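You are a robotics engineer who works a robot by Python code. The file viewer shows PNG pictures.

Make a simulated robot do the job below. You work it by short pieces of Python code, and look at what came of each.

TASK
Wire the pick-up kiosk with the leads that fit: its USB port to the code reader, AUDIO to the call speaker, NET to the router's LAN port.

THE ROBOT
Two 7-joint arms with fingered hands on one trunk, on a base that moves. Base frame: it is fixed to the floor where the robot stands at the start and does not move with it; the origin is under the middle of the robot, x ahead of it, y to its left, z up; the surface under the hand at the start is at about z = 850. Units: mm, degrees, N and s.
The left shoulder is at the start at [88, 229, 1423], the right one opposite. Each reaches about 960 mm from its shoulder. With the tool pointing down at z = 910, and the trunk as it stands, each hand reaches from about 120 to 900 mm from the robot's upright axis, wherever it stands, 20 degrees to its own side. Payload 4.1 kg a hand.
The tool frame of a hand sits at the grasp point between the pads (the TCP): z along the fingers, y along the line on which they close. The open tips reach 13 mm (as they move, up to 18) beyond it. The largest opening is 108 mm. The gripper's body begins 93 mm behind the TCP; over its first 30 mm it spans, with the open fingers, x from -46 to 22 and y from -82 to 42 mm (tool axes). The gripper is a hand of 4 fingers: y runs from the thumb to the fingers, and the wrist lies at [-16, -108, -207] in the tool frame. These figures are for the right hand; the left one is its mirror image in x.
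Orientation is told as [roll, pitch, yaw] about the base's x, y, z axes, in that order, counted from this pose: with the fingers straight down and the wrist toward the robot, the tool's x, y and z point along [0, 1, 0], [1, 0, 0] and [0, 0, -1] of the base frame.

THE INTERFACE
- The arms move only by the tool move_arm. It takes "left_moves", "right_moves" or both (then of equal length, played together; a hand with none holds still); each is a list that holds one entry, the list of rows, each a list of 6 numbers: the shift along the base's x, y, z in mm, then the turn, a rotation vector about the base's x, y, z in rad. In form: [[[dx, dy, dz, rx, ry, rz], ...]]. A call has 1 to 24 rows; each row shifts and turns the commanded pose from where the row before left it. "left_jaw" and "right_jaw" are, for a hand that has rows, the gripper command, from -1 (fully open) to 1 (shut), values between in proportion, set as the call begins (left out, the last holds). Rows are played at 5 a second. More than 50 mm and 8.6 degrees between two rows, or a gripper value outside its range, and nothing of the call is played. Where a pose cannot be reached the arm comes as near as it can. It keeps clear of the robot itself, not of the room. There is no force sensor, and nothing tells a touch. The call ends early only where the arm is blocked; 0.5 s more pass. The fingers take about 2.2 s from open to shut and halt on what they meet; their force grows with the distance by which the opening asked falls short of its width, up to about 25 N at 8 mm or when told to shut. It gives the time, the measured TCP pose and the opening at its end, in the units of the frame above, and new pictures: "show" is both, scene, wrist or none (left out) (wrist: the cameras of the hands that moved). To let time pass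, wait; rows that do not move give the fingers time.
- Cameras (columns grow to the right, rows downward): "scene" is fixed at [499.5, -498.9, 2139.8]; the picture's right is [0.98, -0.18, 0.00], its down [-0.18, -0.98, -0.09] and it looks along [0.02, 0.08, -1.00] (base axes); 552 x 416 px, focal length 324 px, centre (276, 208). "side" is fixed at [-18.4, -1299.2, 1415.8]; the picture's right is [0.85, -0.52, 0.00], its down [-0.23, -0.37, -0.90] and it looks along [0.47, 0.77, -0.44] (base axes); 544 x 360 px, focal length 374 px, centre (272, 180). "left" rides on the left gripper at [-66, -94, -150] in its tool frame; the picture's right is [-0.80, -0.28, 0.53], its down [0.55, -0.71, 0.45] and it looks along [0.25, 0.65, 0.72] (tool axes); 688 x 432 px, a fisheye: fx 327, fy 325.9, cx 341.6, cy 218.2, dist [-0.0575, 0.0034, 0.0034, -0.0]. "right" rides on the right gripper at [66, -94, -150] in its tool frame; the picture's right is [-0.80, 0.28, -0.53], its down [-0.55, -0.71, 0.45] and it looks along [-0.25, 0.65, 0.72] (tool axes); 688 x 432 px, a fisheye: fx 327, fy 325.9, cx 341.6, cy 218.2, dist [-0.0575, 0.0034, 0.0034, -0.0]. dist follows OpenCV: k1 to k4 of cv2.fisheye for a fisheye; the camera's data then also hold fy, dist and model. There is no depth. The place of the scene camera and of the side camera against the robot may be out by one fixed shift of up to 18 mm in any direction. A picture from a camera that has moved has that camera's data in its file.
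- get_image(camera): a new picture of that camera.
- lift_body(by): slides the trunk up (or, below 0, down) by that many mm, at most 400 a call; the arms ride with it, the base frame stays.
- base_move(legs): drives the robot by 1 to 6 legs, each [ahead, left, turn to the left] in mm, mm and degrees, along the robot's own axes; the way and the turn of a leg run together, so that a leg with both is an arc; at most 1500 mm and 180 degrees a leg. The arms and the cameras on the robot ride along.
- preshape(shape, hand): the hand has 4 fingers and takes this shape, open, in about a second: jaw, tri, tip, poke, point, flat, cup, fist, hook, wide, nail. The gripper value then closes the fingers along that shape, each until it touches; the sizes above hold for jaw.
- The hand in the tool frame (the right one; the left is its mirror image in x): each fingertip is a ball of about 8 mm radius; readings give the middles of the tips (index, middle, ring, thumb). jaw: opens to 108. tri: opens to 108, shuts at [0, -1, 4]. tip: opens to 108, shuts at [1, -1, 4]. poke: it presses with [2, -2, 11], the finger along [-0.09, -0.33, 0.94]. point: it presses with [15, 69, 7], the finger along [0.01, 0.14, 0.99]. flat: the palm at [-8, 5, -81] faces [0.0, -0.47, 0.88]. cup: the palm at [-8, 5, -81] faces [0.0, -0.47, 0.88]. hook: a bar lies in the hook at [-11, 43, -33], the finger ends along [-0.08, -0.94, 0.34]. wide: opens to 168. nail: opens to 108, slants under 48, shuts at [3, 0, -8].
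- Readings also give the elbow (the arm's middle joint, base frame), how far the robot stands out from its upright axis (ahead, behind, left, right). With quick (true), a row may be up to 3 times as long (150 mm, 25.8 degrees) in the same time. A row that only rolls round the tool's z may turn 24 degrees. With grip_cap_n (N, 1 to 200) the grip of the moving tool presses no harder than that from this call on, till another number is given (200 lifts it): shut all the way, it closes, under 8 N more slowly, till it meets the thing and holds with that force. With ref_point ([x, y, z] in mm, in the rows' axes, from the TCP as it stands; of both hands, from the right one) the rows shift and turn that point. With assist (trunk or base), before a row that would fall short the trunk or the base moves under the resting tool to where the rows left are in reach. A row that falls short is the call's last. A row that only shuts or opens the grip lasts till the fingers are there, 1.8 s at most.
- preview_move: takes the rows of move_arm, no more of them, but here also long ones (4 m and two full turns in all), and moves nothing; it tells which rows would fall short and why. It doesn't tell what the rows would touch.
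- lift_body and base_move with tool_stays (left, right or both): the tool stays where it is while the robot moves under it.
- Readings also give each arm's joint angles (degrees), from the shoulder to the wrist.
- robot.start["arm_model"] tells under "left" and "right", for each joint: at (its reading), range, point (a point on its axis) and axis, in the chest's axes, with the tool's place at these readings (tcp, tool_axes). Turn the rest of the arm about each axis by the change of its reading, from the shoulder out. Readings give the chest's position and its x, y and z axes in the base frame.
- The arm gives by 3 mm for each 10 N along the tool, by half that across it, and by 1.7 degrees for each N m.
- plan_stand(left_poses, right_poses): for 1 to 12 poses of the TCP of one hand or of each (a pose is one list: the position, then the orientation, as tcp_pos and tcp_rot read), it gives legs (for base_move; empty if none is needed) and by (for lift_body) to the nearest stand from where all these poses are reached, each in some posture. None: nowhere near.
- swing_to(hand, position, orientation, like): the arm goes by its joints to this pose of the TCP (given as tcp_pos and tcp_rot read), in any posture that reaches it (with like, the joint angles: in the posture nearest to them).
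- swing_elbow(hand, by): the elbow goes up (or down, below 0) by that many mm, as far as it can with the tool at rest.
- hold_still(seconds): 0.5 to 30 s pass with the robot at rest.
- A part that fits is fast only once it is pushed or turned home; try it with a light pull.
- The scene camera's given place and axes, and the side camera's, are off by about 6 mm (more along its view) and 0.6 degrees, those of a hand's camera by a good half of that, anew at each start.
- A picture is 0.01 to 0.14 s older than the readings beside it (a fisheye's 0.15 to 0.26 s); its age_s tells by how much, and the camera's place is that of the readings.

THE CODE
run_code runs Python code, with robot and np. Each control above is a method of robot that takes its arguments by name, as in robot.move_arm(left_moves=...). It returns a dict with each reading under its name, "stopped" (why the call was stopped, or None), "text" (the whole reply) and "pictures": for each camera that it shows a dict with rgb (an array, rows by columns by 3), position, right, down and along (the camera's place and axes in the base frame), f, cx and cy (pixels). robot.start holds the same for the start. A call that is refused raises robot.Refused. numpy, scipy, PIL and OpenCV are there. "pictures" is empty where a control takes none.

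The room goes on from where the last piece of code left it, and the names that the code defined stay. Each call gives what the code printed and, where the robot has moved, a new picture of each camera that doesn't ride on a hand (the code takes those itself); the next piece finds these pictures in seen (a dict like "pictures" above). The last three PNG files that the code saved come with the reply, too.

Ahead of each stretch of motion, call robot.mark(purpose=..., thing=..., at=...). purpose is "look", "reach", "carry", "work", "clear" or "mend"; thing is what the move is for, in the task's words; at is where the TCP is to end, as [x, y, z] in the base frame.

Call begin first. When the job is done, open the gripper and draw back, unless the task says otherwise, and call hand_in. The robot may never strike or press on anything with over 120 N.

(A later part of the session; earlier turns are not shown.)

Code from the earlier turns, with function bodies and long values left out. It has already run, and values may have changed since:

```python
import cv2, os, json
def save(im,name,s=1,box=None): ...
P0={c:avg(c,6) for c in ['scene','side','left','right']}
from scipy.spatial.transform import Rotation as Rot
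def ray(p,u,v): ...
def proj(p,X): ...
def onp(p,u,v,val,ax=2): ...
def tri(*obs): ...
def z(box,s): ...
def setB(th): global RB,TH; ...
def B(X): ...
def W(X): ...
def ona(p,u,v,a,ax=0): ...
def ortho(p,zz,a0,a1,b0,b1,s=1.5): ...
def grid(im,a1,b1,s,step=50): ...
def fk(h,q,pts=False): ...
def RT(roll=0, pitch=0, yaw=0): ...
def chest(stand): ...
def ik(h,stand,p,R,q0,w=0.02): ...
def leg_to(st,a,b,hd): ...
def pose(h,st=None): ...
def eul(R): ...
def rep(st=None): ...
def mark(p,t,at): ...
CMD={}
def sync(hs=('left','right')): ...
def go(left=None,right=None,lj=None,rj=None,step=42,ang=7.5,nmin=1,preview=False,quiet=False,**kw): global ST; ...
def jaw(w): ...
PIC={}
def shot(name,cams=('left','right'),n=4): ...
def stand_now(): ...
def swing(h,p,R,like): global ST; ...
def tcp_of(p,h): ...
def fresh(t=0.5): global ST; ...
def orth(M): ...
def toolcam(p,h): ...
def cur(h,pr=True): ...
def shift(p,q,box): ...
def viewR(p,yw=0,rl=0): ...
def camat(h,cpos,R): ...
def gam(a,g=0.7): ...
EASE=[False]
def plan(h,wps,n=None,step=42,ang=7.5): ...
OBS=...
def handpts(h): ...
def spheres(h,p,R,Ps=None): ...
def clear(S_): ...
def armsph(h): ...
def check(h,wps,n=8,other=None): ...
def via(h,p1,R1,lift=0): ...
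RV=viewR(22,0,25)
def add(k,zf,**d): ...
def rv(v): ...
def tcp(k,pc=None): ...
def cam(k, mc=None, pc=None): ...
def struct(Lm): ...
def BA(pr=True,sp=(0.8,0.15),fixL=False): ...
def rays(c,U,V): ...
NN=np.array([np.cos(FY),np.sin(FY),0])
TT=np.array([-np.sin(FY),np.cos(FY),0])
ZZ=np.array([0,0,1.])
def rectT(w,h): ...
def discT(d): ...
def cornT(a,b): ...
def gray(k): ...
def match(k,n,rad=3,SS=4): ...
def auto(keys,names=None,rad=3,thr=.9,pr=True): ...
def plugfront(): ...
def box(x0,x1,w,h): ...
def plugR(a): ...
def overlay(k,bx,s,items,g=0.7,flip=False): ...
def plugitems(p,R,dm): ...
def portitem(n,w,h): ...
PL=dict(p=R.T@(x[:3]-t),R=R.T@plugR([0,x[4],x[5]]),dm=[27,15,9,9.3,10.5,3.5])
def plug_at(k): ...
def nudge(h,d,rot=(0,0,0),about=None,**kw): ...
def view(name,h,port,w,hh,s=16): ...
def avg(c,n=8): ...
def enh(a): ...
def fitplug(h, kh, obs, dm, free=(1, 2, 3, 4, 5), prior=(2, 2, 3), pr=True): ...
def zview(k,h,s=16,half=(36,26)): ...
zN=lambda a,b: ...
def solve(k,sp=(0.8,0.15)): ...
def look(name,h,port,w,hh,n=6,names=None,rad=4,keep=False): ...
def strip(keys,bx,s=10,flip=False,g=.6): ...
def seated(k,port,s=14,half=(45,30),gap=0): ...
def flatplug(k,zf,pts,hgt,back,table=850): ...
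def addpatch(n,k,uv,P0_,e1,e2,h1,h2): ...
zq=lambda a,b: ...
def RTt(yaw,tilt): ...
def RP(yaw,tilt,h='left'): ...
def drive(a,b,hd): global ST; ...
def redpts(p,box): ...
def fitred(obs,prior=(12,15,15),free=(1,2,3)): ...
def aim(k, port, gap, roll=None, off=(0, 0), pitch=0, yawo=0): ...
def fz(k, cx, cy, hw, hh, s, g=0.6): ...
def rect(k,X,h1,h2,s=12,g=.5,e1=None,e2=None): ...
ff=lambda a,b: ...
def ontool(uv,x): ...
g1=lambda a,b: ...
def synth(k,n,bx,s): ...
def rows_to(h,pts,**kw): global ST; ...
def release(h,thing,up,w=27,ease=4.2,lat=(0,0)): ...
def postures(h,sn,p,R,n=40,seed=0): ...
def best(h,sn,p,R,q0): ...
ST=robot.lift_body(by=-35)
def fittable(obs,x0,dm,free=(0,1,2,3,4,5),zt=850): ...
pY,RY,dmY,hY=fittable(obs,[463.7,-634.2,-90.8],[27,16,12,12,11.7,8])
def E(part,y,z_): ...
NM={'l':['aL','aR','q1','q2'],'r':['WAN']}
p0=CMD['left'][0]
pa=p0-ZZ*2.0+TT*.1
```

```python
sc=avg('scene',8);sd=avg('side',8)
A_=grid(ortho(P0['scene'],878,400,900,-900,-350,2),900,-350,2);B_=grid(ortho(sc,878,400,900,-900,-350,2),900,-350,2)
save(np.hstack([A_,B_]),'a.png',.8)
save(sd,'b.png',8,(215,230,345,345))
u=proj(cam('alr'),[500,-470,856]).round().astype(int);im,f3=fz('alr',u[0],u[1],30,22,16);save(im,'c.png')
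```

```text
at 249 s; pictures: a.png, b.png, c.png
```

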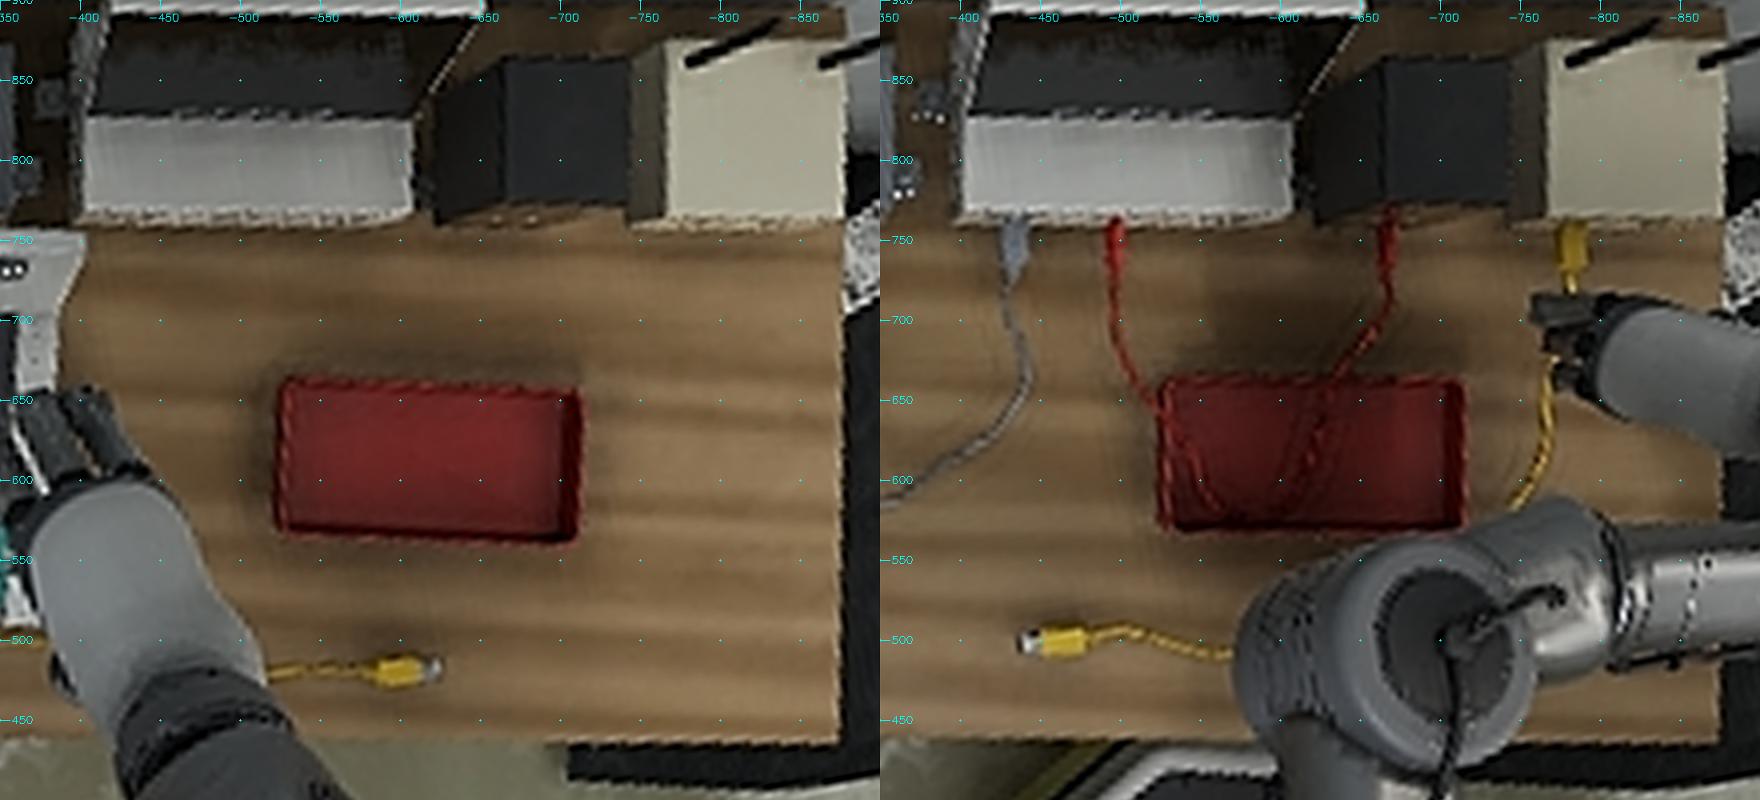

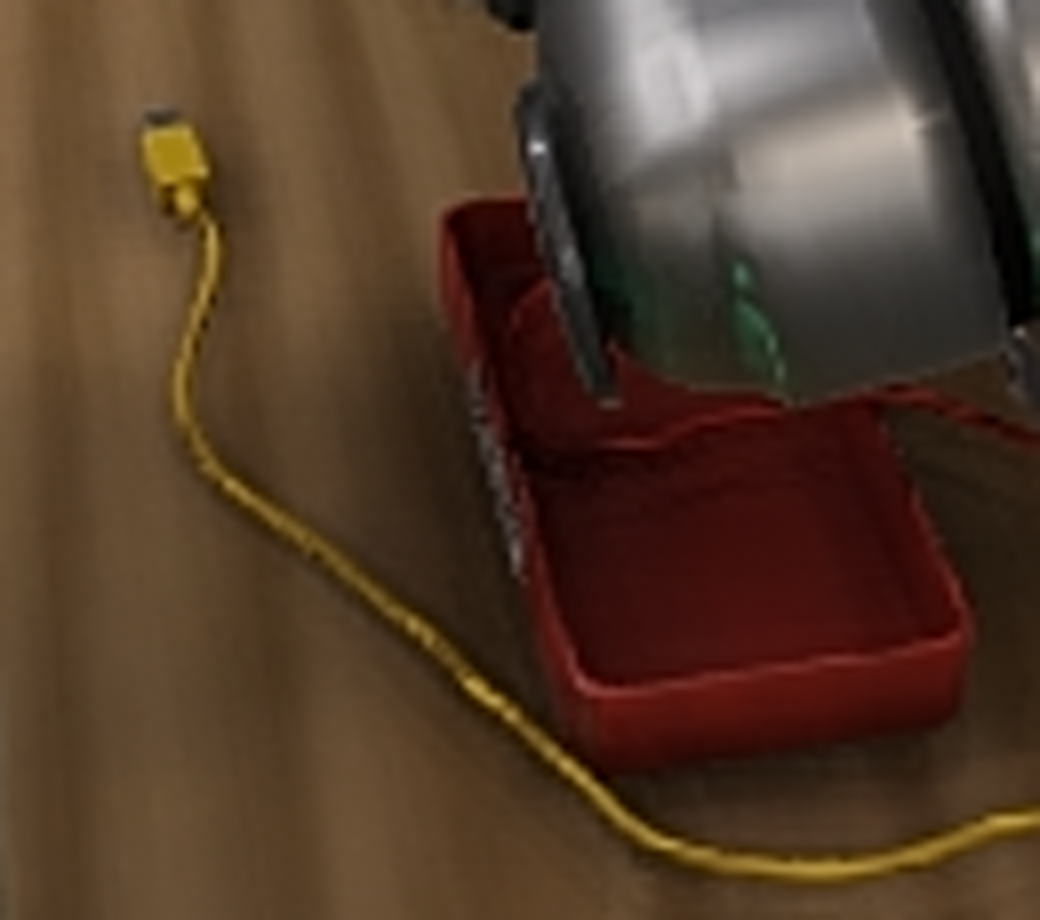

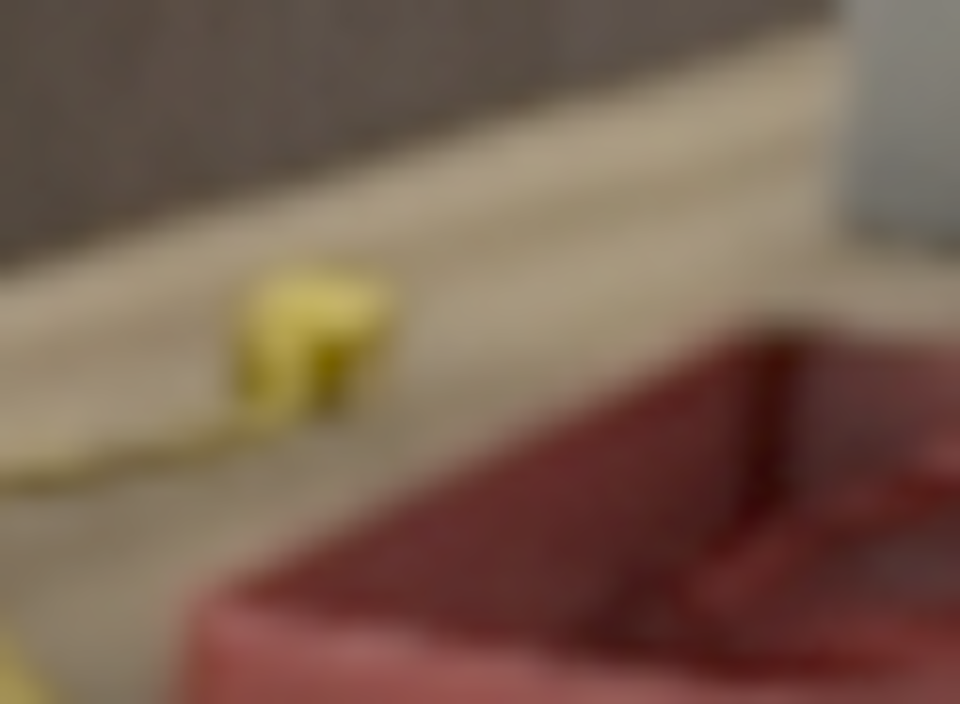

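```python
OBS['tray']=[548,656,-732,-536,850,879];OBS['router']=[744,852,-882,-768,850,927];OBS['ant']=[830,850,-872,-778,900,1060];OBS['spk']=[746,835,-720,-644,850,1000];OBS['kiosk']=[747,870,-613,-412,850,931]
sn=stand_now();print(sn)
path=[((481,-488,850),184),((481,-490,920),184),((560,-530,955),145),((662,-574,900),100),((707,-574,884),92),((729,-574,884),92)]
for nm,q0 in [('normal',[60,58,-90,107,105,-78,-114]),('flipped',[60,56,-96,84,-71,79,43])]:
    q=q0
    for p,y in path:
        r=best('left',sn,p,RP(y,8),q);print(nm,p,y,r)
        if r: q=r[0]
def simswing(q0,q1,n=11):
    c,Rc=chest(sn);O=armsph('right')
    for u in np.linspace(0,1,n):
        q=q0+(q1-q0)*u;T,Rq,Ps=fk('left',q,True);p=Rc@T+c;R=Rc@Rq;S_=spheres('left',p,R,Ps@Rc.T+c)
        dd=(np.linalg.norm(S_[:,None,:3]-O[None,:,:3],axis=2)-S_[:,None,3]-O[None,:,3]).min()
        print(p.round(),clear(S_),'arms',round(dd))
qa=np.array(ST['left_joint angles'],float)
qb=ik('left',sn,(481,-488,960),RP(184,8),np.array([70,56,-100,95,-71,79,43.]))[0];print(qb.round())
simswing(qa,qb)
```

```text
(np.float64(37.76105264710801), np.float64(-745.7165969072852), np.float64(-4.899999999999999), 1351.4)
normal (481, -488, 850) 184 ([69, 52, -107, 104, 108, -69, -115], 40)
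normal (481, -490, 920) 184 ([82, 56, -115, 112, 116, -66, -115], 32)
normal (560, -530, 955) 145 ([88, 44, -114, 107, 107, -82, -137], 33)
normal (662, -574, 900) 100 ([92, 27, -131, 95, 90, -70, -168], 4)
normal (707, -574, 884) 92 ([92, 22, -138, 87, 90, -63, -178], -6)
normal (729, -574, 884) 92 ([90, 22, -135, 81, 90, -65, -183], -11)
flipped (481, -488, 850) 184 ([64, 52, -106, 81, -69, 74, 44], 41)
flipped (481, -490, 920) 184 ([71, 57, -108, 90, -66, 76, 47], 39)
flipped (560, -530, 955) 145 ([85, 44, -116, 84, -73, 84, 21], 31)
flipped (662, -574, 900) 100 ([82, 31, -114, 71, -97, 82, -12], 33)
flipped (707, -574, 884) 92 ([80, 29, -112, 62, -102, 80, -24], 35)
flipped (729, -574, 884) 92 ([79, 28, -111, 56, -102, 79, -28], 36)
[  70.   61. -101.   94.  -68.   82.   50.]
[ 674. -791.  955.] [(65, 'spk', 5), (68, 'router', 0)] arms 102
[ 730. -824.  961.] [(31, 'router', 0), (48, 'spk', 9)] arms 116
[ 767. -857.  987.] [(29, 'ant', 5), (56, 'router', 0)] arms 130
[ 775. -882. 1018.] [(16, 'ant', 5), (76, 'wall', 5)] arms 131
[ 754. -894. 1042.] [(29, 'ant', 9), (87, 'wall', 9)] arms 124
[ 710. -887. 1049.] [(72, 'ant', 9), (123, 'router', 1)] arms 116
[ 655. -856. 1037.] [(132, 'ant', 9), (137, 'router', 1)] arms 99
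[ 599. -797. 1011.] [(134, 'tray', 2), (139, 'spk', 2)] arms 121
[ 549. -712.  981.] [(101, 'tray', 1), (130, 'table', 1)] arms 182
[ 509. -606.  960.] [(85, 'tray', 1), (109, 'table', 0)] arms 289
[ 481. -488.  960.] [(106, 'tray', 1), (109, 'table', 0)] arms 376
at 249 s; pictures: none, as the robot has not moved
```

```python
for S0,y in [((540,-620,1000),55),((520,-540,990),62),((560,-660,1000),60)]:
    q0,e,m,_=ik('left',sn,S0,RP(y,6),np.array([75,40,-105,120,50,-100,165.]));print(S0,y,q0.round(),round(m))
    qb=ik('left',sn,(481,-488,945),RP(184,8),np.array([70,56,-105,92,-68,78,47.]))[0]
    simswing(q0,qb,9)
```

```text
(540, -620, 1000) 55 [  73.   46. -101.  136.   49. -107.  172.] 0
[ 540. -620. 1000.] [(120, 'tray', 0), (149, 'table', 0)] arms 257
[ 577. -700.  996.] [(113, 'tray', 0), (131, 'spk', 5)] arms 211
[ 598. -766. 1019.] [(112, 'spk', 8), (139, 'tray', 0)] arms 164
[ 593. -806. 1045.] [(129, 'spk', 9), (166, 'router', 9)] arms 136
[ 564. -814. 1053.] [(174, 'spk', 9), (178, 'tray', 2)] arms 134
[ 526. -784. 1033.] [(154, 'tray', 2), (178, 'table', 1)] arms 158
[ 496. -716.  995.] [(121, 'tray', 1), (142, 'table', 1)] arms 201
[ 481. -613.  957.] [(94, 'tray', 1), (107, 'table', 0)] arms 291
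[ 481. -488.  945.] [(94, 'table', 0), (94, 'tray', 1)] arms 369
(520, -540, 990) 62 [  63.   57.  -97.  141.   43. -110.  171.] 1
[ 520. -540.  990.] [(112, 'tray', 0), (139, 'table', 0)] arms 317
[ 568. -623.  985.] [(102, 'tray', 0), (131, 'table', 0)] arms 280
[ 596. -696. 1007.] [(111, 'spk', 5), (124, 'tray', 0)] arms 225
[ 594. -749. 1032.] [(113, 'spk', 9), (151, 'tray', 1)] arms 183
[ 565. -770. 1040.] [(151, 'spk', 9), (158, 'tray', 1)] arms 165
[ 525. -753. 1022.] [(140, 'tray', 1), (167, 'table', 1)] arms 179
[ 492. -696.  987.] [(115, 'tray', 1), (134, 'table', 1)] arms 216
[ 477. -603.  953.] [(93, 'tray', 1), (102, 'table', 0)] arms 301
[ 481. -488.  945.] [(94, 'table', 0), (94, 'tray', 1)] arms 369
(560, -660, 1000) 60 [  70.   40.  -93.  128.   54. -113.  172.] 0
[ 560. -660. 1000.] [(120, 'tray', 0), (149, 'table', 0)] arms 221
[ 604. -732.  997.] [(107, 'spk', 5), (113, 'tray', 0)] arms 174
[ 632. -793. 1023.] [(89, 'spk', 9), (131, 'router', 5)] arms 141
[ 629. -831. 1052.] [(120, 'spk', 9), (149, 'ant', 9)] arms 125
[ 597. -838. 1062.] [(163, 'spk', 11), (180, 'ant', 9)] arms 118
[ 552. -807. 1041.] [(162, 'tray', 2), (184, 'spk', 11)] arms 137
[ 513. -735.  999.] [(120, 'tray', 1), (146, 'table', 1)] arms 183
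[ 489. -624.  958.] [(91, 'tray', 1), (107, 'table', 0)] arms 279
[ 481. -488.  945.] [(94, 'table', 0), (94, 'tray', 1)] arms 369
at 249 s; pictures: none, as the robot has not moved
```

```python
mark('reach','network lead, far plug',(481,-488,850))
EASE[0]=True
go(left=[((575,-700,1000),RP(56,6))])
qa=np.array(ST['left_joint angles'],float);sn=stand_now()
qb=ik('left',sn,(481,-488,945),RP(184,8),np.array([70,56,-105,92,-68,78,47.]))[0];print(qb.round())
simswing(qa,qb,11)
```

```text
left [ 575.92 -702.   1000.2 ] [-6.2  0.4 55.9] dev [ 0.92 -2.    0.2 ] [-0.44  0.06 -0.1 ] w 29.0 q [  72.6   34.9  -93.1  124.3   53.4 -110.8  169.3]
[  69.   60. -101.   93.  -69.   81.   49.]
[ 572. -702. 1004.] [(124, 'tray', 0), (146, 'spk', 5)] arms 195
[ 606. -756. 1001.] [(106, 'spk', 5), (119, 'tray', 0)] arms 152
[ 632. -805. 1018.] [(95, 'spk', 9), (127, 'router', 5)] arms 127
[ 640. -840. 1043.] [(110, 'spk', 9), (141, 'router', 9)] arms 112
[ 628. -858. 1062.] [(148, 'spk', 9), (149, 'ant', 9)] arms 110
[ 600. -855. 1065.] [(173, 'spk', 11), (179, 'ant', 9)] arms 109
[ 565. -829. 1049.] [(174, 'tray', 2), (185, 'spk', 11)] arms 120
[ 531. -777. 1018.] [(138, 'tray', 1), (164, 'table', 1)] arms 155
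[ 505. -700.  981.] [(106, 'tray', 1), (129, 'table', 1)] arms 209
[ 489. -601.  953.] [(86, 'tray', 1), (101, 'table', 0)] arms 301
[ 481. -488.  945.] [(94, 'table', 0), (94, 'tray', 1)] arms 369
at 251 s; pictures: scene, side
```

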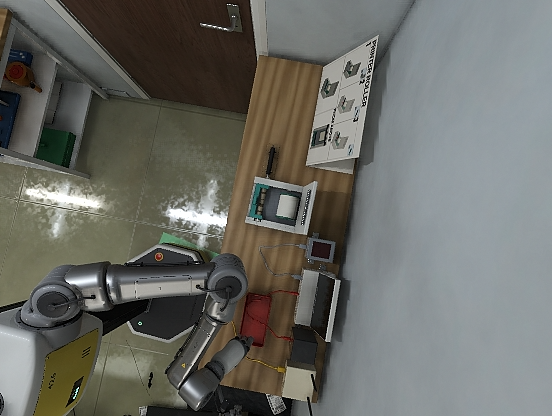

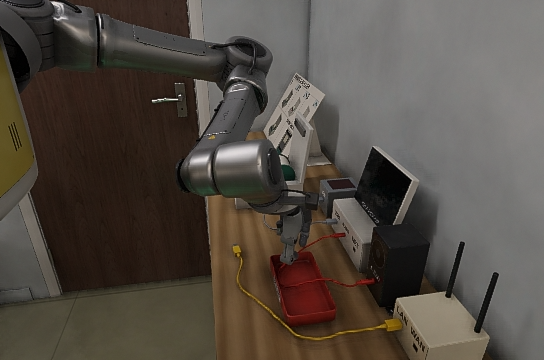

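```python
try:
    swing('left',(481,-488,945),RP(184,8),qb)
    shot('am',n=4)
    save(np.vstack([gam(PIC['aml']['rgb'],.8),gam(PIC['amr']['rgb'],.8)[::-1,::-1]]),'c.png',1.5)
    u=proj(cam('aml'),[480,-475,856]).round().astype(int)
    im,f1=fz('aml',u[0],u[1],40,30,14);save(im,'a.png')
except robot.Refused as e: print('refused',e)
```

```text
left [ 481.37 -487.9   945.7 ] [  -7.8    0.1 -175.9] w 28.8 q [  69.4   60.5 -101.5   93.9  -68.6   80.5   49.9] elb [ 448.78 -281.91 1329.7 ]
right [ 602.14 -925.37  970.9 ] [-129.1   57.2  136. ] w 0.0 q [ 30.3  42.3 -36.3  78.  129.6 -75.  112.5] elb [  279.02 -1232.77  1118.6 ]
stand [  37.76 -745.72] -4.9 chest z 1353.0 t 255.5 stopped None
at 256 s; pictures: scene, side, c.png, a.png
```

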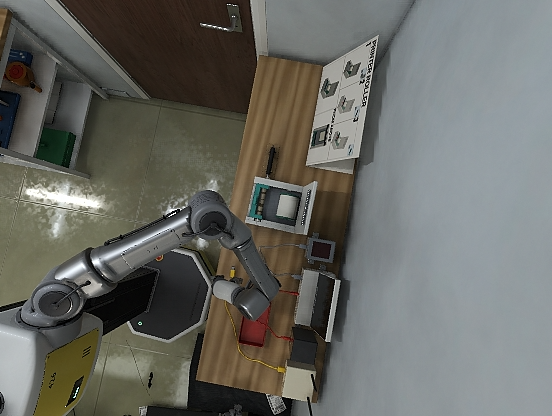

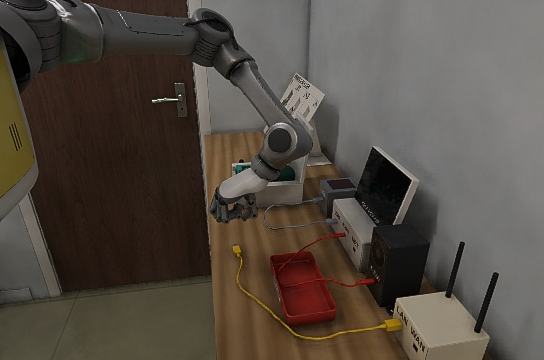

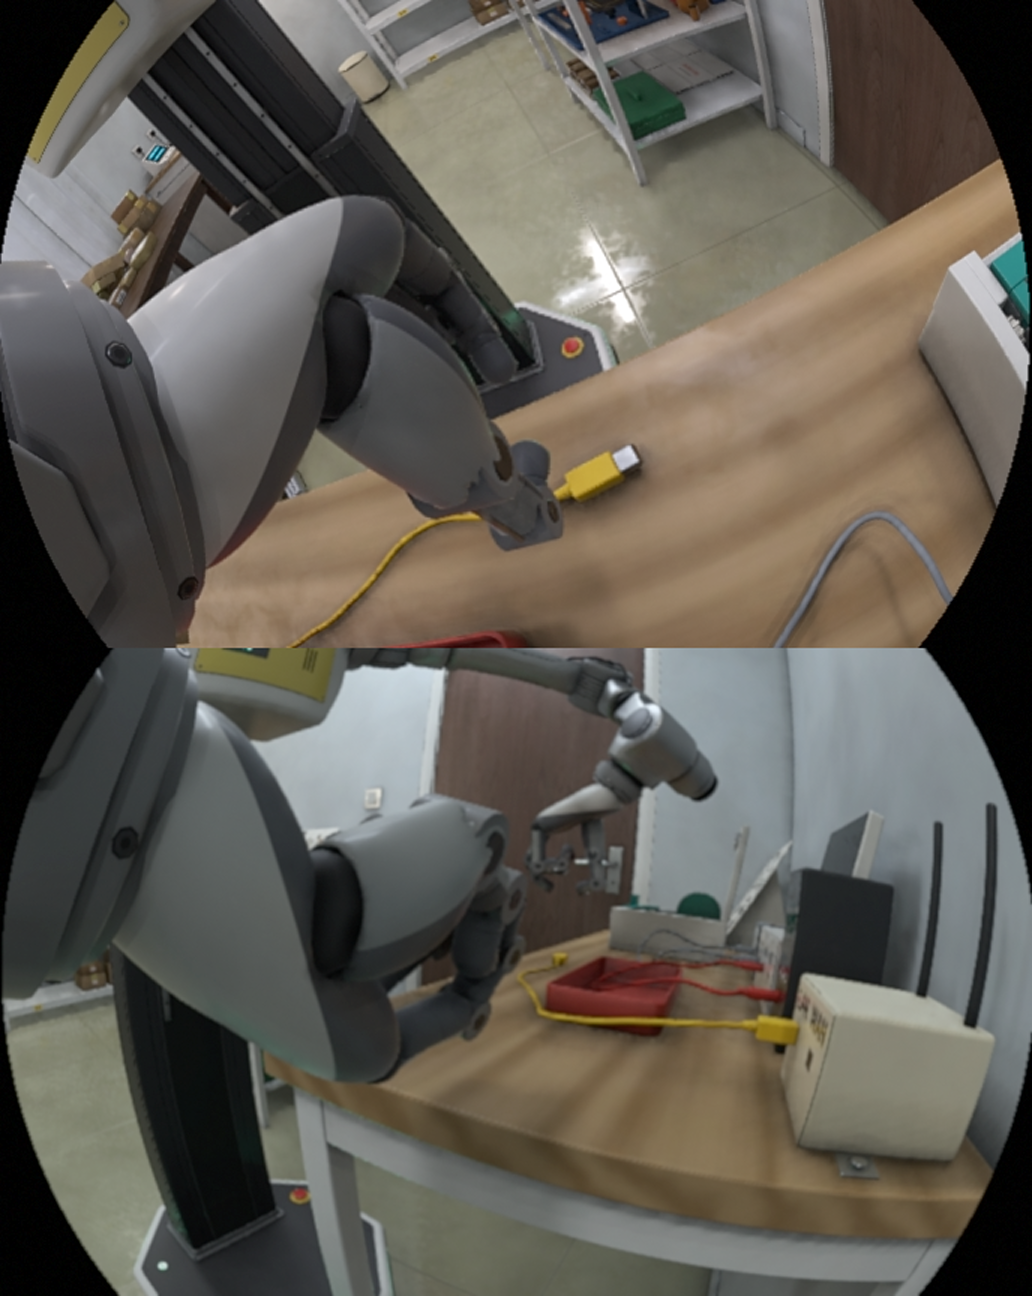

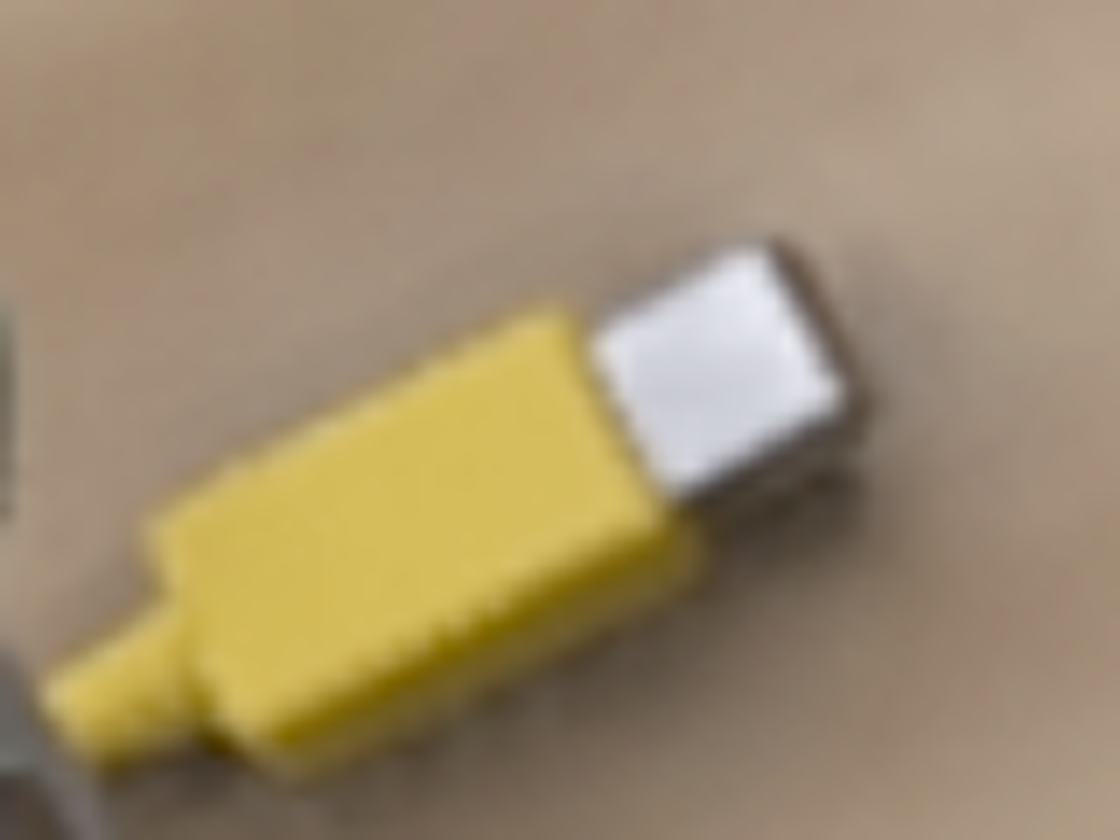

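```python
obs=[('aml',f1,('b',0,1,1),None,(562,292),.4),('aml',f1,('b',0,-1,1),None,(672,522),.5),('aml',f1,('b',0,-1,-1),None,(715,578),.5),('aml',f1,('b',-1,-1,-1),None,(295,790),.6),('aml',f1,('b',-1,1,1),None,(138,525),.4),('aml',f1,('b',-1,-1,1),None,(258,742),.5),
('aml',f1,('b',0,1,1),('b',-1,1,1),[(200,485),(350,402),(500,322)],.3),('aml',f1,('b',0,-1,1),('b',-1,-1,1),[(320,708),(480,620),(620,545)],.4)]
pY,RY,d2,hY=fittable(obs,[479.4,-468.2,94],dmY,free=(1,))
off=tcp('aml')[0]-CMD['left'][0];print(off)
gp=pY-RY[:,0]*20-off*.5;RG=RP(hY+90,8);gp=gp-RG[:,1]*.4;gp[2]=848.8
check('left',[(gp,RG)],2)
EASE[0]=True
go(left=[(gp+[0,0,35],RG),(gp,RG)],step=16)
shot('an',cams=('left',),n=2)
save(strip(['adl','anl'],(300,210,430,320),7,g=.7),'a.png')
```

```text
[ 482.7  -470.75  856.09] 96.26206850626205 [27.69 15.77 12.18 12.51 11.6   8.32] [-0.3 -0.2  0.4 -0.6  0.9 -1.2  1.   0.2 -0.1 -0.9 -2.7  1.1  0.2  0.6  0.3 -0.2  0.2  0.3  0.5]
[ 1.4  -1.02  0.57]
[ 483. -489.  897.] [  64.   56. -100.   87.  -71.   80.   48.] err 0.0 mrg 35 [(46, 'table', 0), (60, 'tray', 2)] arms 349
[ 485. -490.  849.] [ 59.  52. -98.  80. -73.  78.  46.] err 0.0 mrg 37 [(-2, 'table', 0), (42, 'tray', 3)] arms 337
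left [ 484.6  -489.16  849.6 ] [  -8.2   -0.1 -173.6] dev [0.03 0.92 0.8 ] [0.19 0.12 0.14] w 29.3 q [  61.5   52.5 -102.3   81.3  -70.3   75.5   46. ]
at 258 s; pictures: scene, side, a.png
```

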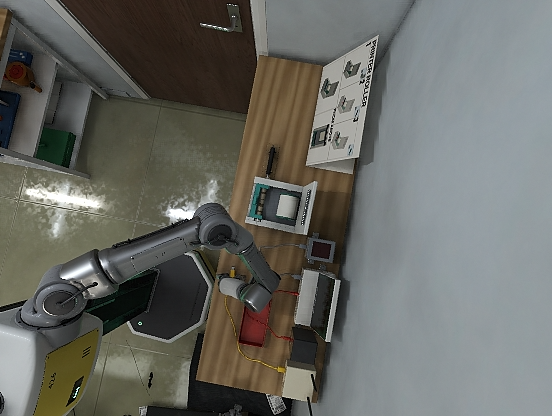

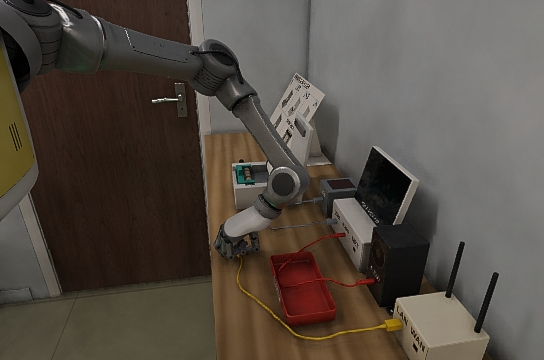

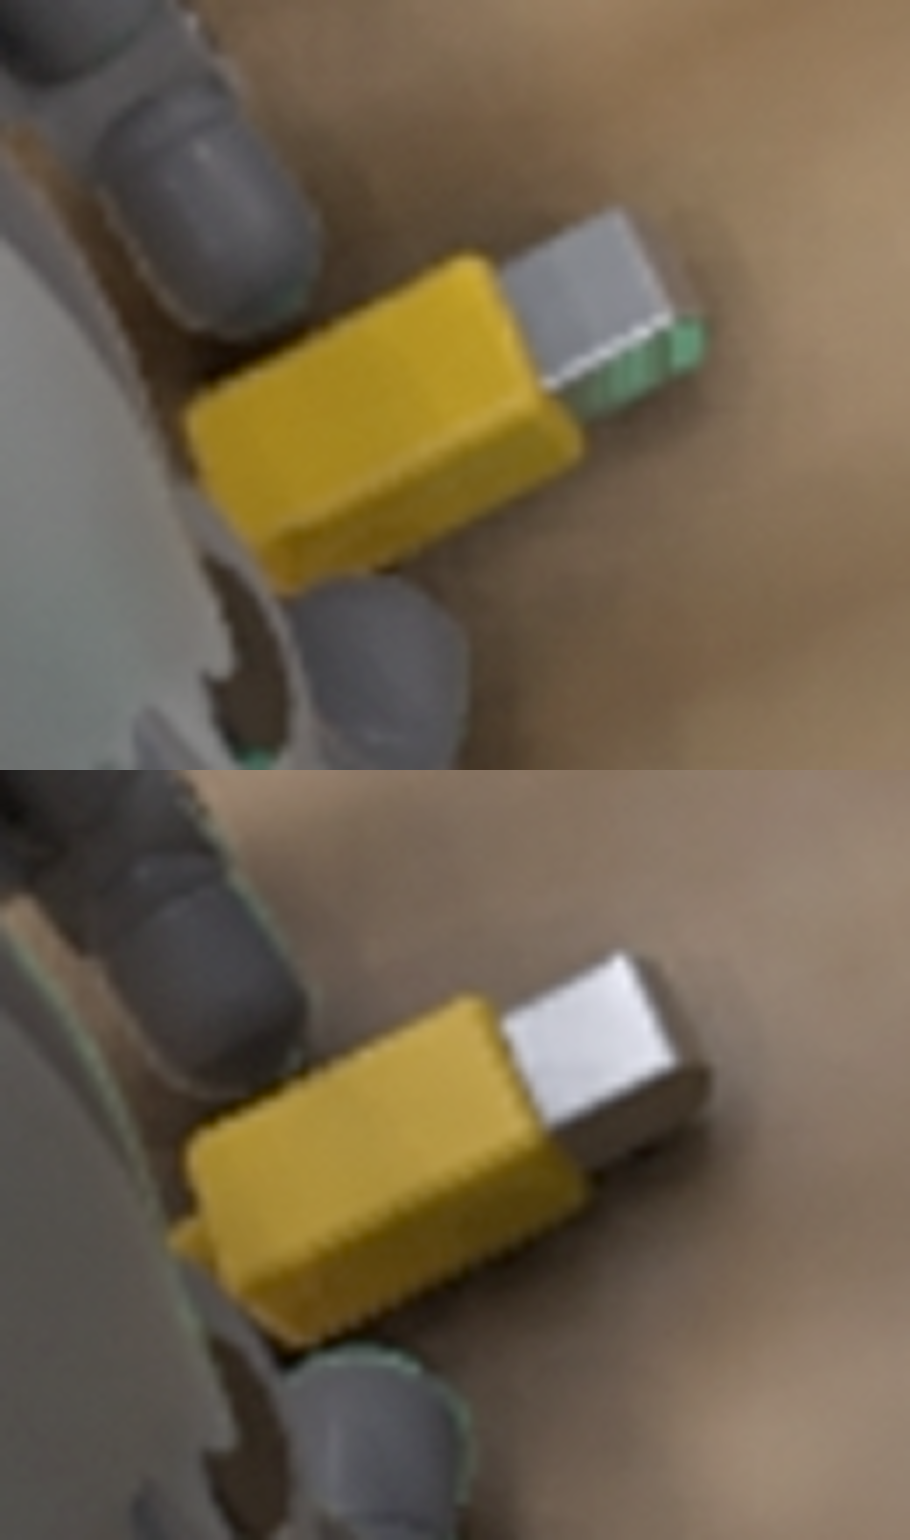

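```python
EASE[0]=False
nudge('left',[0,0,0],lj=1.0,grip_cap_n=6)
mark('carry','network lead to the kiosk NET port',(668,-574,896))
nudge('left',[0,-2,32],step=8,grip_cap_n=25)
shot('ao',cams=('left',),n=4)
save(strip(['afl','aol'],(315,225,415,295),8,g=.7),'a.png');print(ST['left_fingertips'])
wl=[((503,-516,955),RP(174,8)),((578,-556,1000),RP(138,8)),((652,-574,945),RP(102,8)),((668,-574,895),RP(92,8))]
rw=[((600,-722,998),RV)]
S2=check('right',rw,3);check('left',wl+[((728,-574,884),RP(92,8))],9,other=S2);
```

```text
left [ 484.9  -489.37  849.1 ] [  -8.1    0.  -173.6] dev [0.32 0.71 0.3 ] [0.1  0.01 0.14] w 18.8 q [  61.5   52.5 -102.3   81.3  -70.4   75.4   46. ]
left [ 483.36 -492.71  878.  ] [  -8.1    0.  -173.6] dev [-1.22 -0.64 -2.8 ] [0.1  0.01 0.14] w 12.0 q [  63.7   55.  -101.7   85.5  -70.    76.8   48.1]
[[-2.8, 14.3, -8.3], [8.6, -3.4, -62.3], [26.9, -4.9, -70.8], [-0.7, -12.8, -8.7]]
[ 601. -858.  981.] [ 28.  35. -33.  84. 120. -72. 121.] err 0.0 mrg 43 [(62, 'table', 7), (138, 'router', 3)] arms 275
[ 600. -790.  989.] [ 29.  30. -35.  88. 115. -66. 127.] err 0.0 mrg 45 [(66, 'table', 7), (90, 'tray', 5)] arms 208
[ 600. -722.  998.] [ 32.  26. -40.  90. 111. -59. 132.] err 0.0 mrg 40 [(63, 'tray', 6), (74, 'table', 7)] arms 142
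[ 499. -513.  948.] [  72.   55. -102.   90.  -70.   84.   46.] err 0.0 mrg 31 [(79, 'tray', 1), (97, 'table', 0)] arms 145
[ 520. -529.  974.] [  79.   51. -106.   89.  -70.   87.   39.] err 0.0 mrg 28 [(96, 'tray', 1), (123, 'table', 0)] arms 138
[ 546. -543.  992.] [  84.   47. -109.   88.  -71.   89.   30.] err 0.0 mrg 26 [(112, 'tray', 0), (141, 'table', 0)] arms 133
[ 572. -554. 1000.] [  88.   43. -112.   85.  -74.   90.   20.] err 0.0 mrg 25 [(120, 'tray', 0), (133, 'screen', 16)] arms 127
[ 598. -562.  996.] [  89.   40. -113.   83.  -78.   90.   11.] err 0.0 mrg 25 [(115, 'tray', 0), (116, 'screen', 16)] arms 116
[ 623. -570.  979.] [  89.   37. -113.   80.  -85.   89.    1.] err 0.0 mrg 26 [(97, 'screen', 16), (99, 'tray', 0)] arms 96
[ 647. -574.  952.] [  86.   35. -112.   78.  -93.   87.   -8.] err 0.0 mrg 28 [(72, 'tray', 0), (80, 'spk', 3)] arms 71
[ 666. -574.  898.] [  80.   33. -110.   73. -104.   83.  -16.] err 0.0 mrg 32 [(19, 'tray', 0), (39, 'spk', 16)] arms 28
[ 728. -574.  884.] [  77.   28. -106.   56. -106.   82.  -29.] err 0.0 mrg 33 [(6, 'kiosk', 3), (18, 'spk', 16)] arms 42
at 260 s; pictures: scene, side, a.png
```

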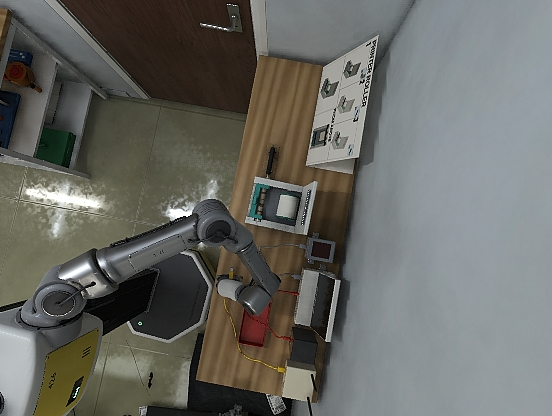

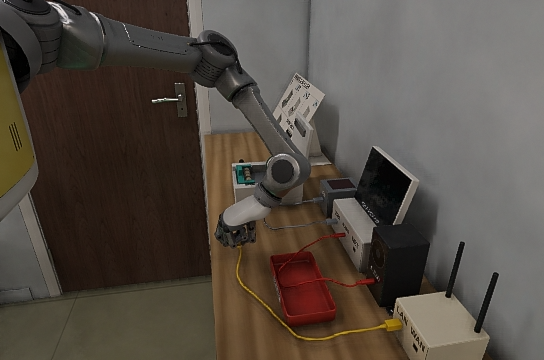

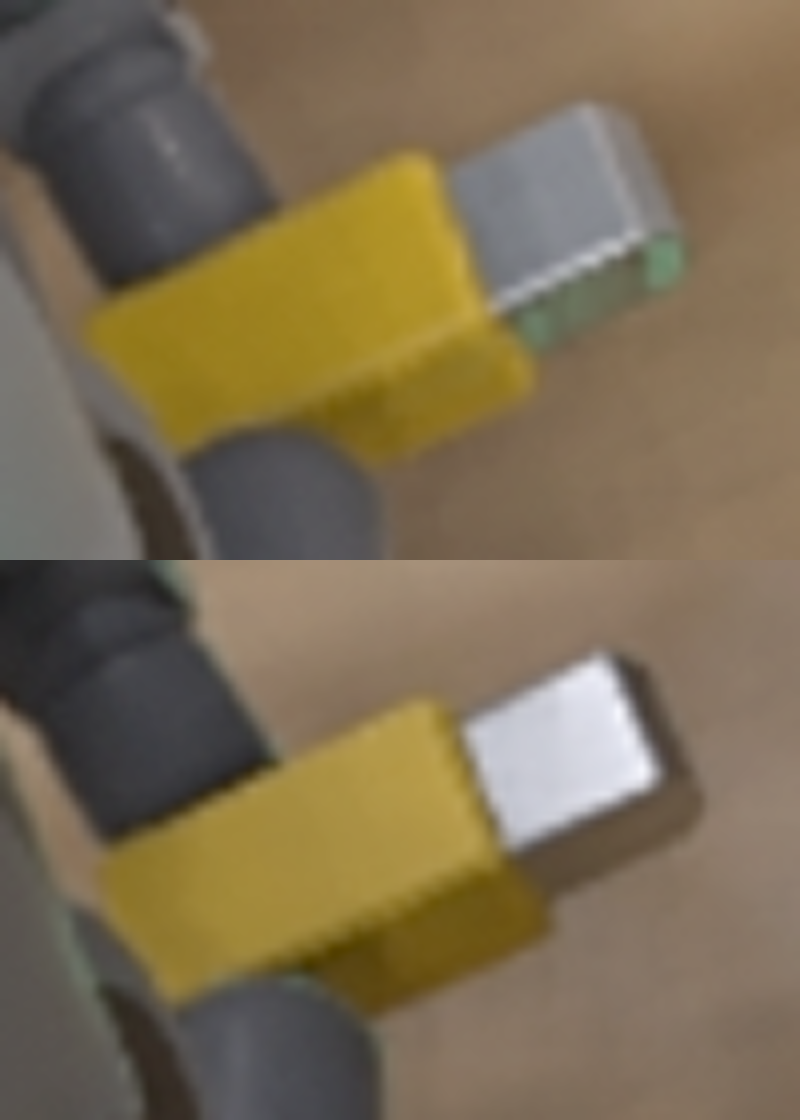

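```python
sn=stand_now()
for p,y,q0 in [((668,-574,895),92,[80,33,-110,73,-104,83,-16]),((728,-574,884),92,[77,28,-106,56,-106,82,-29]),((728,-574,884),92,[60,30,-70,56,-130,95,-50]),((728,-574,884),92,[90,20,-135,56,-80,65,-10])]:
    q,e,m,Ps=ik('left',sn,p,RP(y,8),np.array(q0,float),w=.2);print(q.round(),round(e,1),'elbow',Ps[3].round(),'j5',Ps[4].round(),'j6',Ps[5].round(),'j7',Ps[6].round())
shot('ap',cams=('right',),n=3)
q=np.array(ST['left_joint angles']);c,Rc=chest(sn);T,Rq,Ps=fk('left',q,True);Ps=Ps@Rc.T+c;print(Ps.round())
sd=avg('side',4)
im=cv2.resize(gam(PIC['apr']['rgb'],.7),None,fx=4,fy=4,interpolation=cv2.INTER_CUBIC);im2=cv2.resize(gam(sd['rgb'],.7),None,fx=5,fy=5,interpolation=cv2.INTER_CUBIC)
for j in [3,4,5,6]:
    for I,cc,X,s,f_ in [(im,cam('apr'),Ps[j],4,327),(im2,sd,W(Ps[j]+[11,14,0]),5,374)]:
        u=(proj(cc,X)+.5)*s;r_=50/np.linalg.norm(X-cc['position'])*f_*s;cv2.circle(I,tuple(u.astype(int)),int(r_),(0,255,255),1);cv2.putText(I,str(j+1),tuple(u.astype(int)),0,.8,(0,255,255),2)
save(np.ascontiguousarray(im[::-1,::-1][0:900,1200:2400]),'a.png');save(np.ascontiguousarray(im2[200:1400,900:2200]),'b.png')
```

```text
[  80.   33. -110.   73. -105.   83.  -17.] 0.0 elbow [ 525. -460. 1321.] j5 [ 596. -517. 1258.] j6 [ 627. -684. 1098.] j7 [ 632. -650. 1054.]
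[  77.   28. -106.   56. -106.   82.  -29.] 0.0 elbow [ 523. -482. 1293.] j5 [ 609. -525. 1240.] j6 [ 687. -684. 1087.] j7 [ 692. -650. 1043.]
[  62.   30.  -73.   59. -135.   98.  -37.] 0.3 elbow [ 495. -446. 1220.] j5 [ 585. -496. 1181.] j6 [ 687. -684. 1087.] j7 [ 692. -650. 1043.]
[  88.   22. -134.   56.  -81.   67.  -28.] 0.4 elbow [ 531. -536. 1340.] j5 [ 616. -569. 1278.] j6 [ 687. -684. 1087.] j7 [ 692. -650. 1043.]
[[ 121. -588. 1353.]
 [ 147. -519. 1365.]
 [ 235. -448. 1347.]
 [ 452. -300. 1285.]
 [ 523. -342. 1212.]
 [ 592. -526. 1086.]
 [ 559. -523. 1042.]]
at 260 s; pictures: a.png, b.png
```

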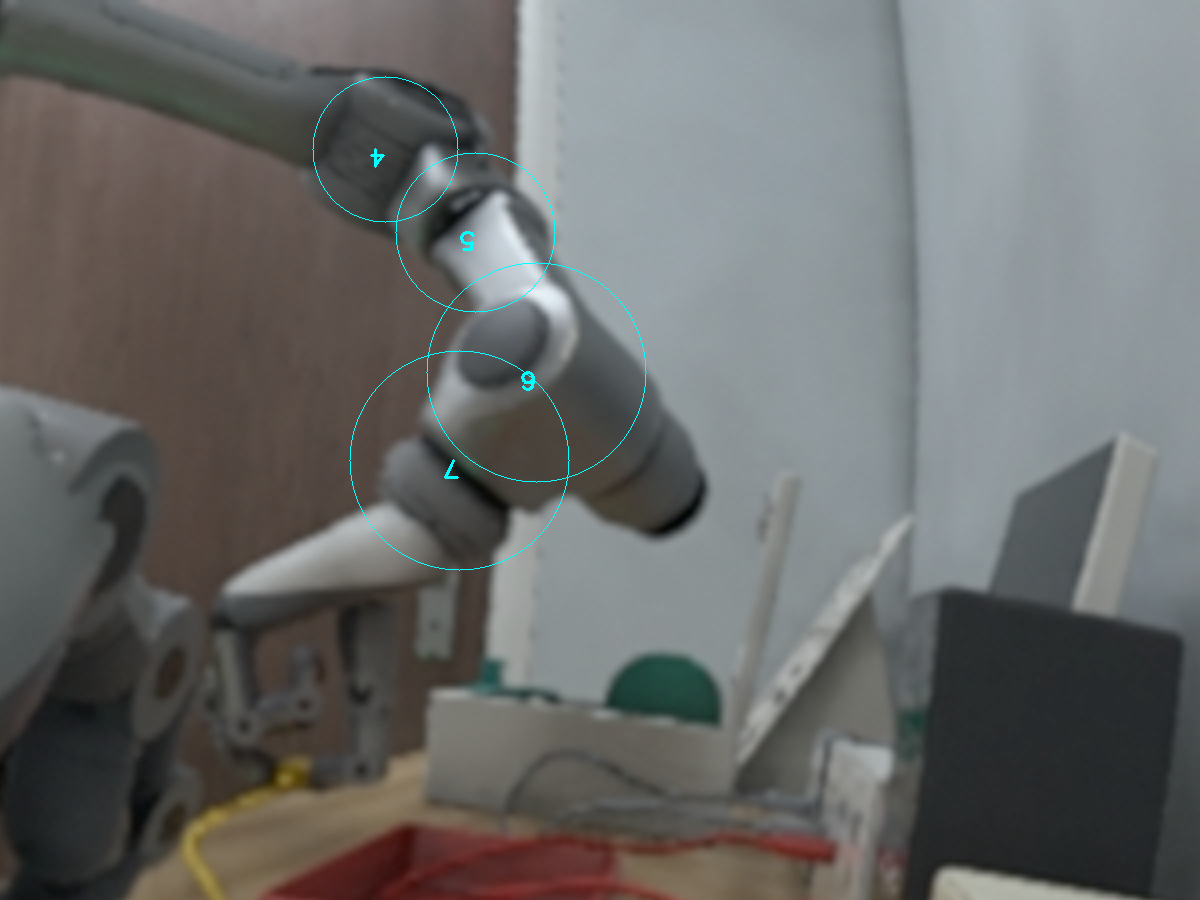

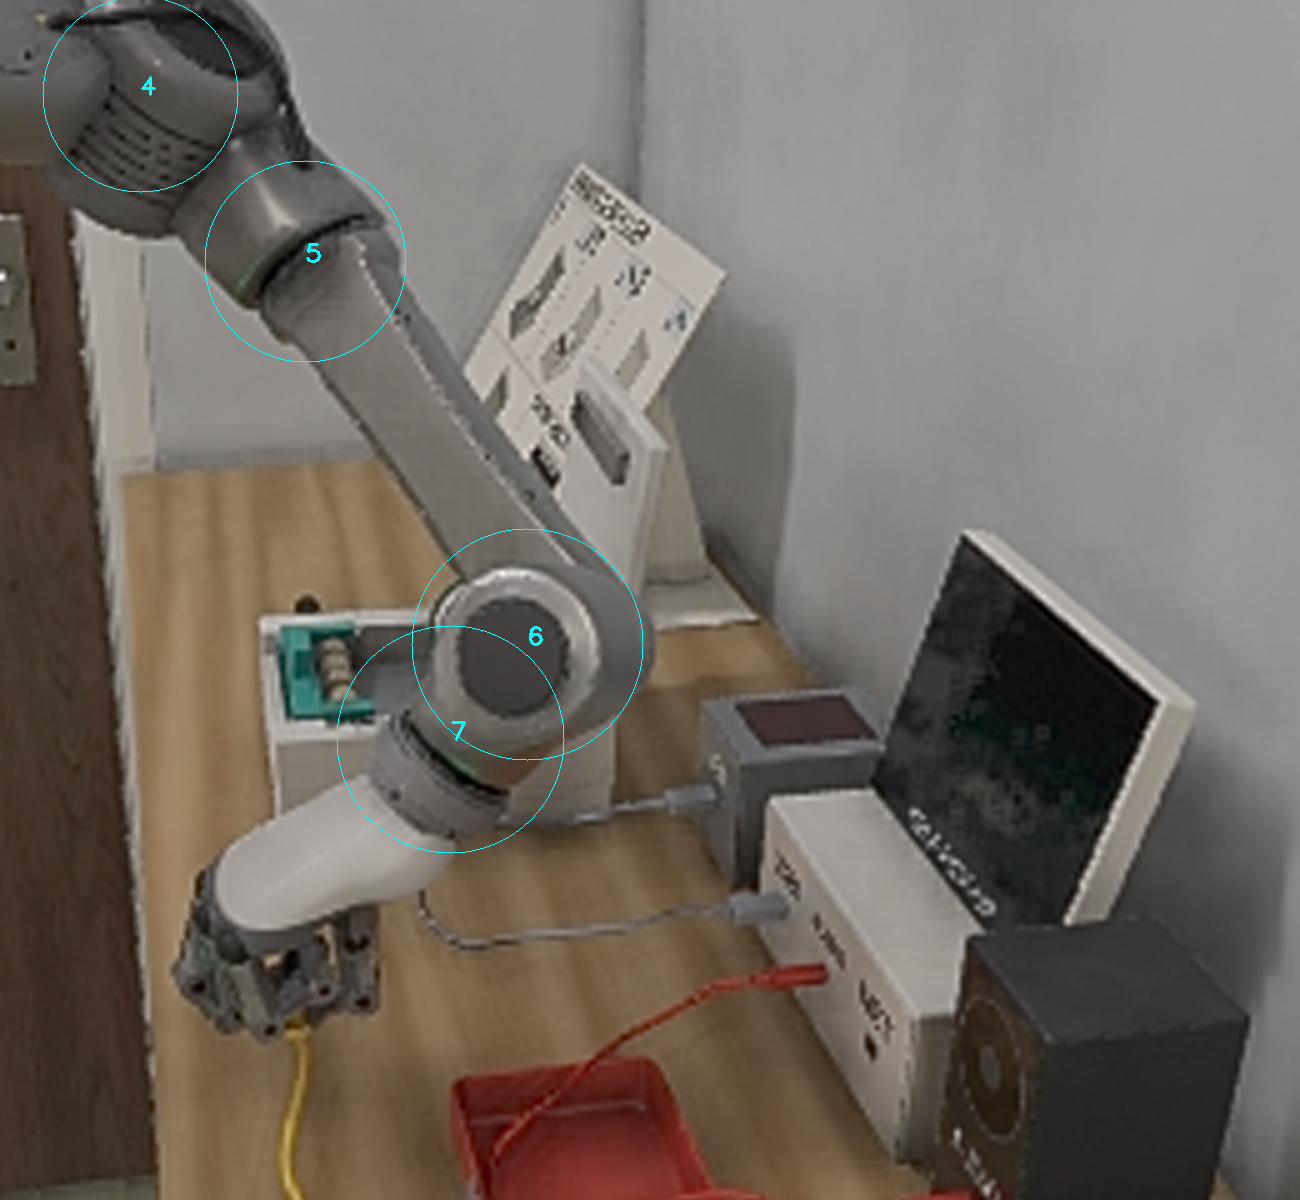

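```python
def ax6(h,q,sn):
    c,Rc=chest(sn);T,Ra=fk(h,q);q2=q.copy();q2[5]+=1;T2,Rb=fk(h,q2);v=Rot.from_matrix(Rb@Ra.T).as_rotvec();return Rc@(v/np.linalg.norm(v))
A6=ax6('left',q,sn);print(A6)
im=cv2.resize(gam(PIC['apr']['rgb'],.7),None,fx=4,fy=4,interpolation=cv2.INTER_CUBIC)
for s in [-150,-120,-90,-60,-30,0,30,60,90,120,150]:
    X=Ps[5]+A6*s;u=(proj(cam('apr'),X)+.5)*4;r_=35/np.linalg.norm(X-cam('apr')['position'])*327*4;cv2.circle(im,tuple(u.astype(int)),int(r_),(0,255,255) if s>0 else (255,0,255),1)
save(np.ascontiguousarray(im[::-1,::-1][100:700,1500:2100]),'a.png',1.6)
for p,y,q0 in [((668,-574,895),92,[80,33,-110,73,-104,83,-16]),((728,-574,884),92,[77,28,-106,56,-106,82,-29]),((728,-574,884),92,[60,30,-70,56,-130,95,-50]),((728,-574,884),92,[90,20,-135,56,-80,65,-10])]:
    qq,e,m,P_=ik('left',sn,p,RP(y,8),np.array(q0,float),w=.2);print(qq.round(),P_[5].round(),ax6('left',qq,sn))
```

```text
[ 0.51  0.78 -0.35]
[  80.   33. -110.   73. -105.   83.  -17.] [ 627. -684. 1098.] [0.91 0.27 0.31]
[  77.   28. -106.   56. -106.   82.  -29.] [ 687. -684. 1087.] [0.81 0.41 0.41]
[  62.   30.  -73.   59. -135.   98.  -37.] [ 687. -684. 1087.] [0.73 0.51 0.47]
[  88.   22. -134.   56.  -81.   67.  -28.] [ 687. -684. 1087.] [0.82 0.4  0.4 ]
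at 260 s; pictures: a.png
```

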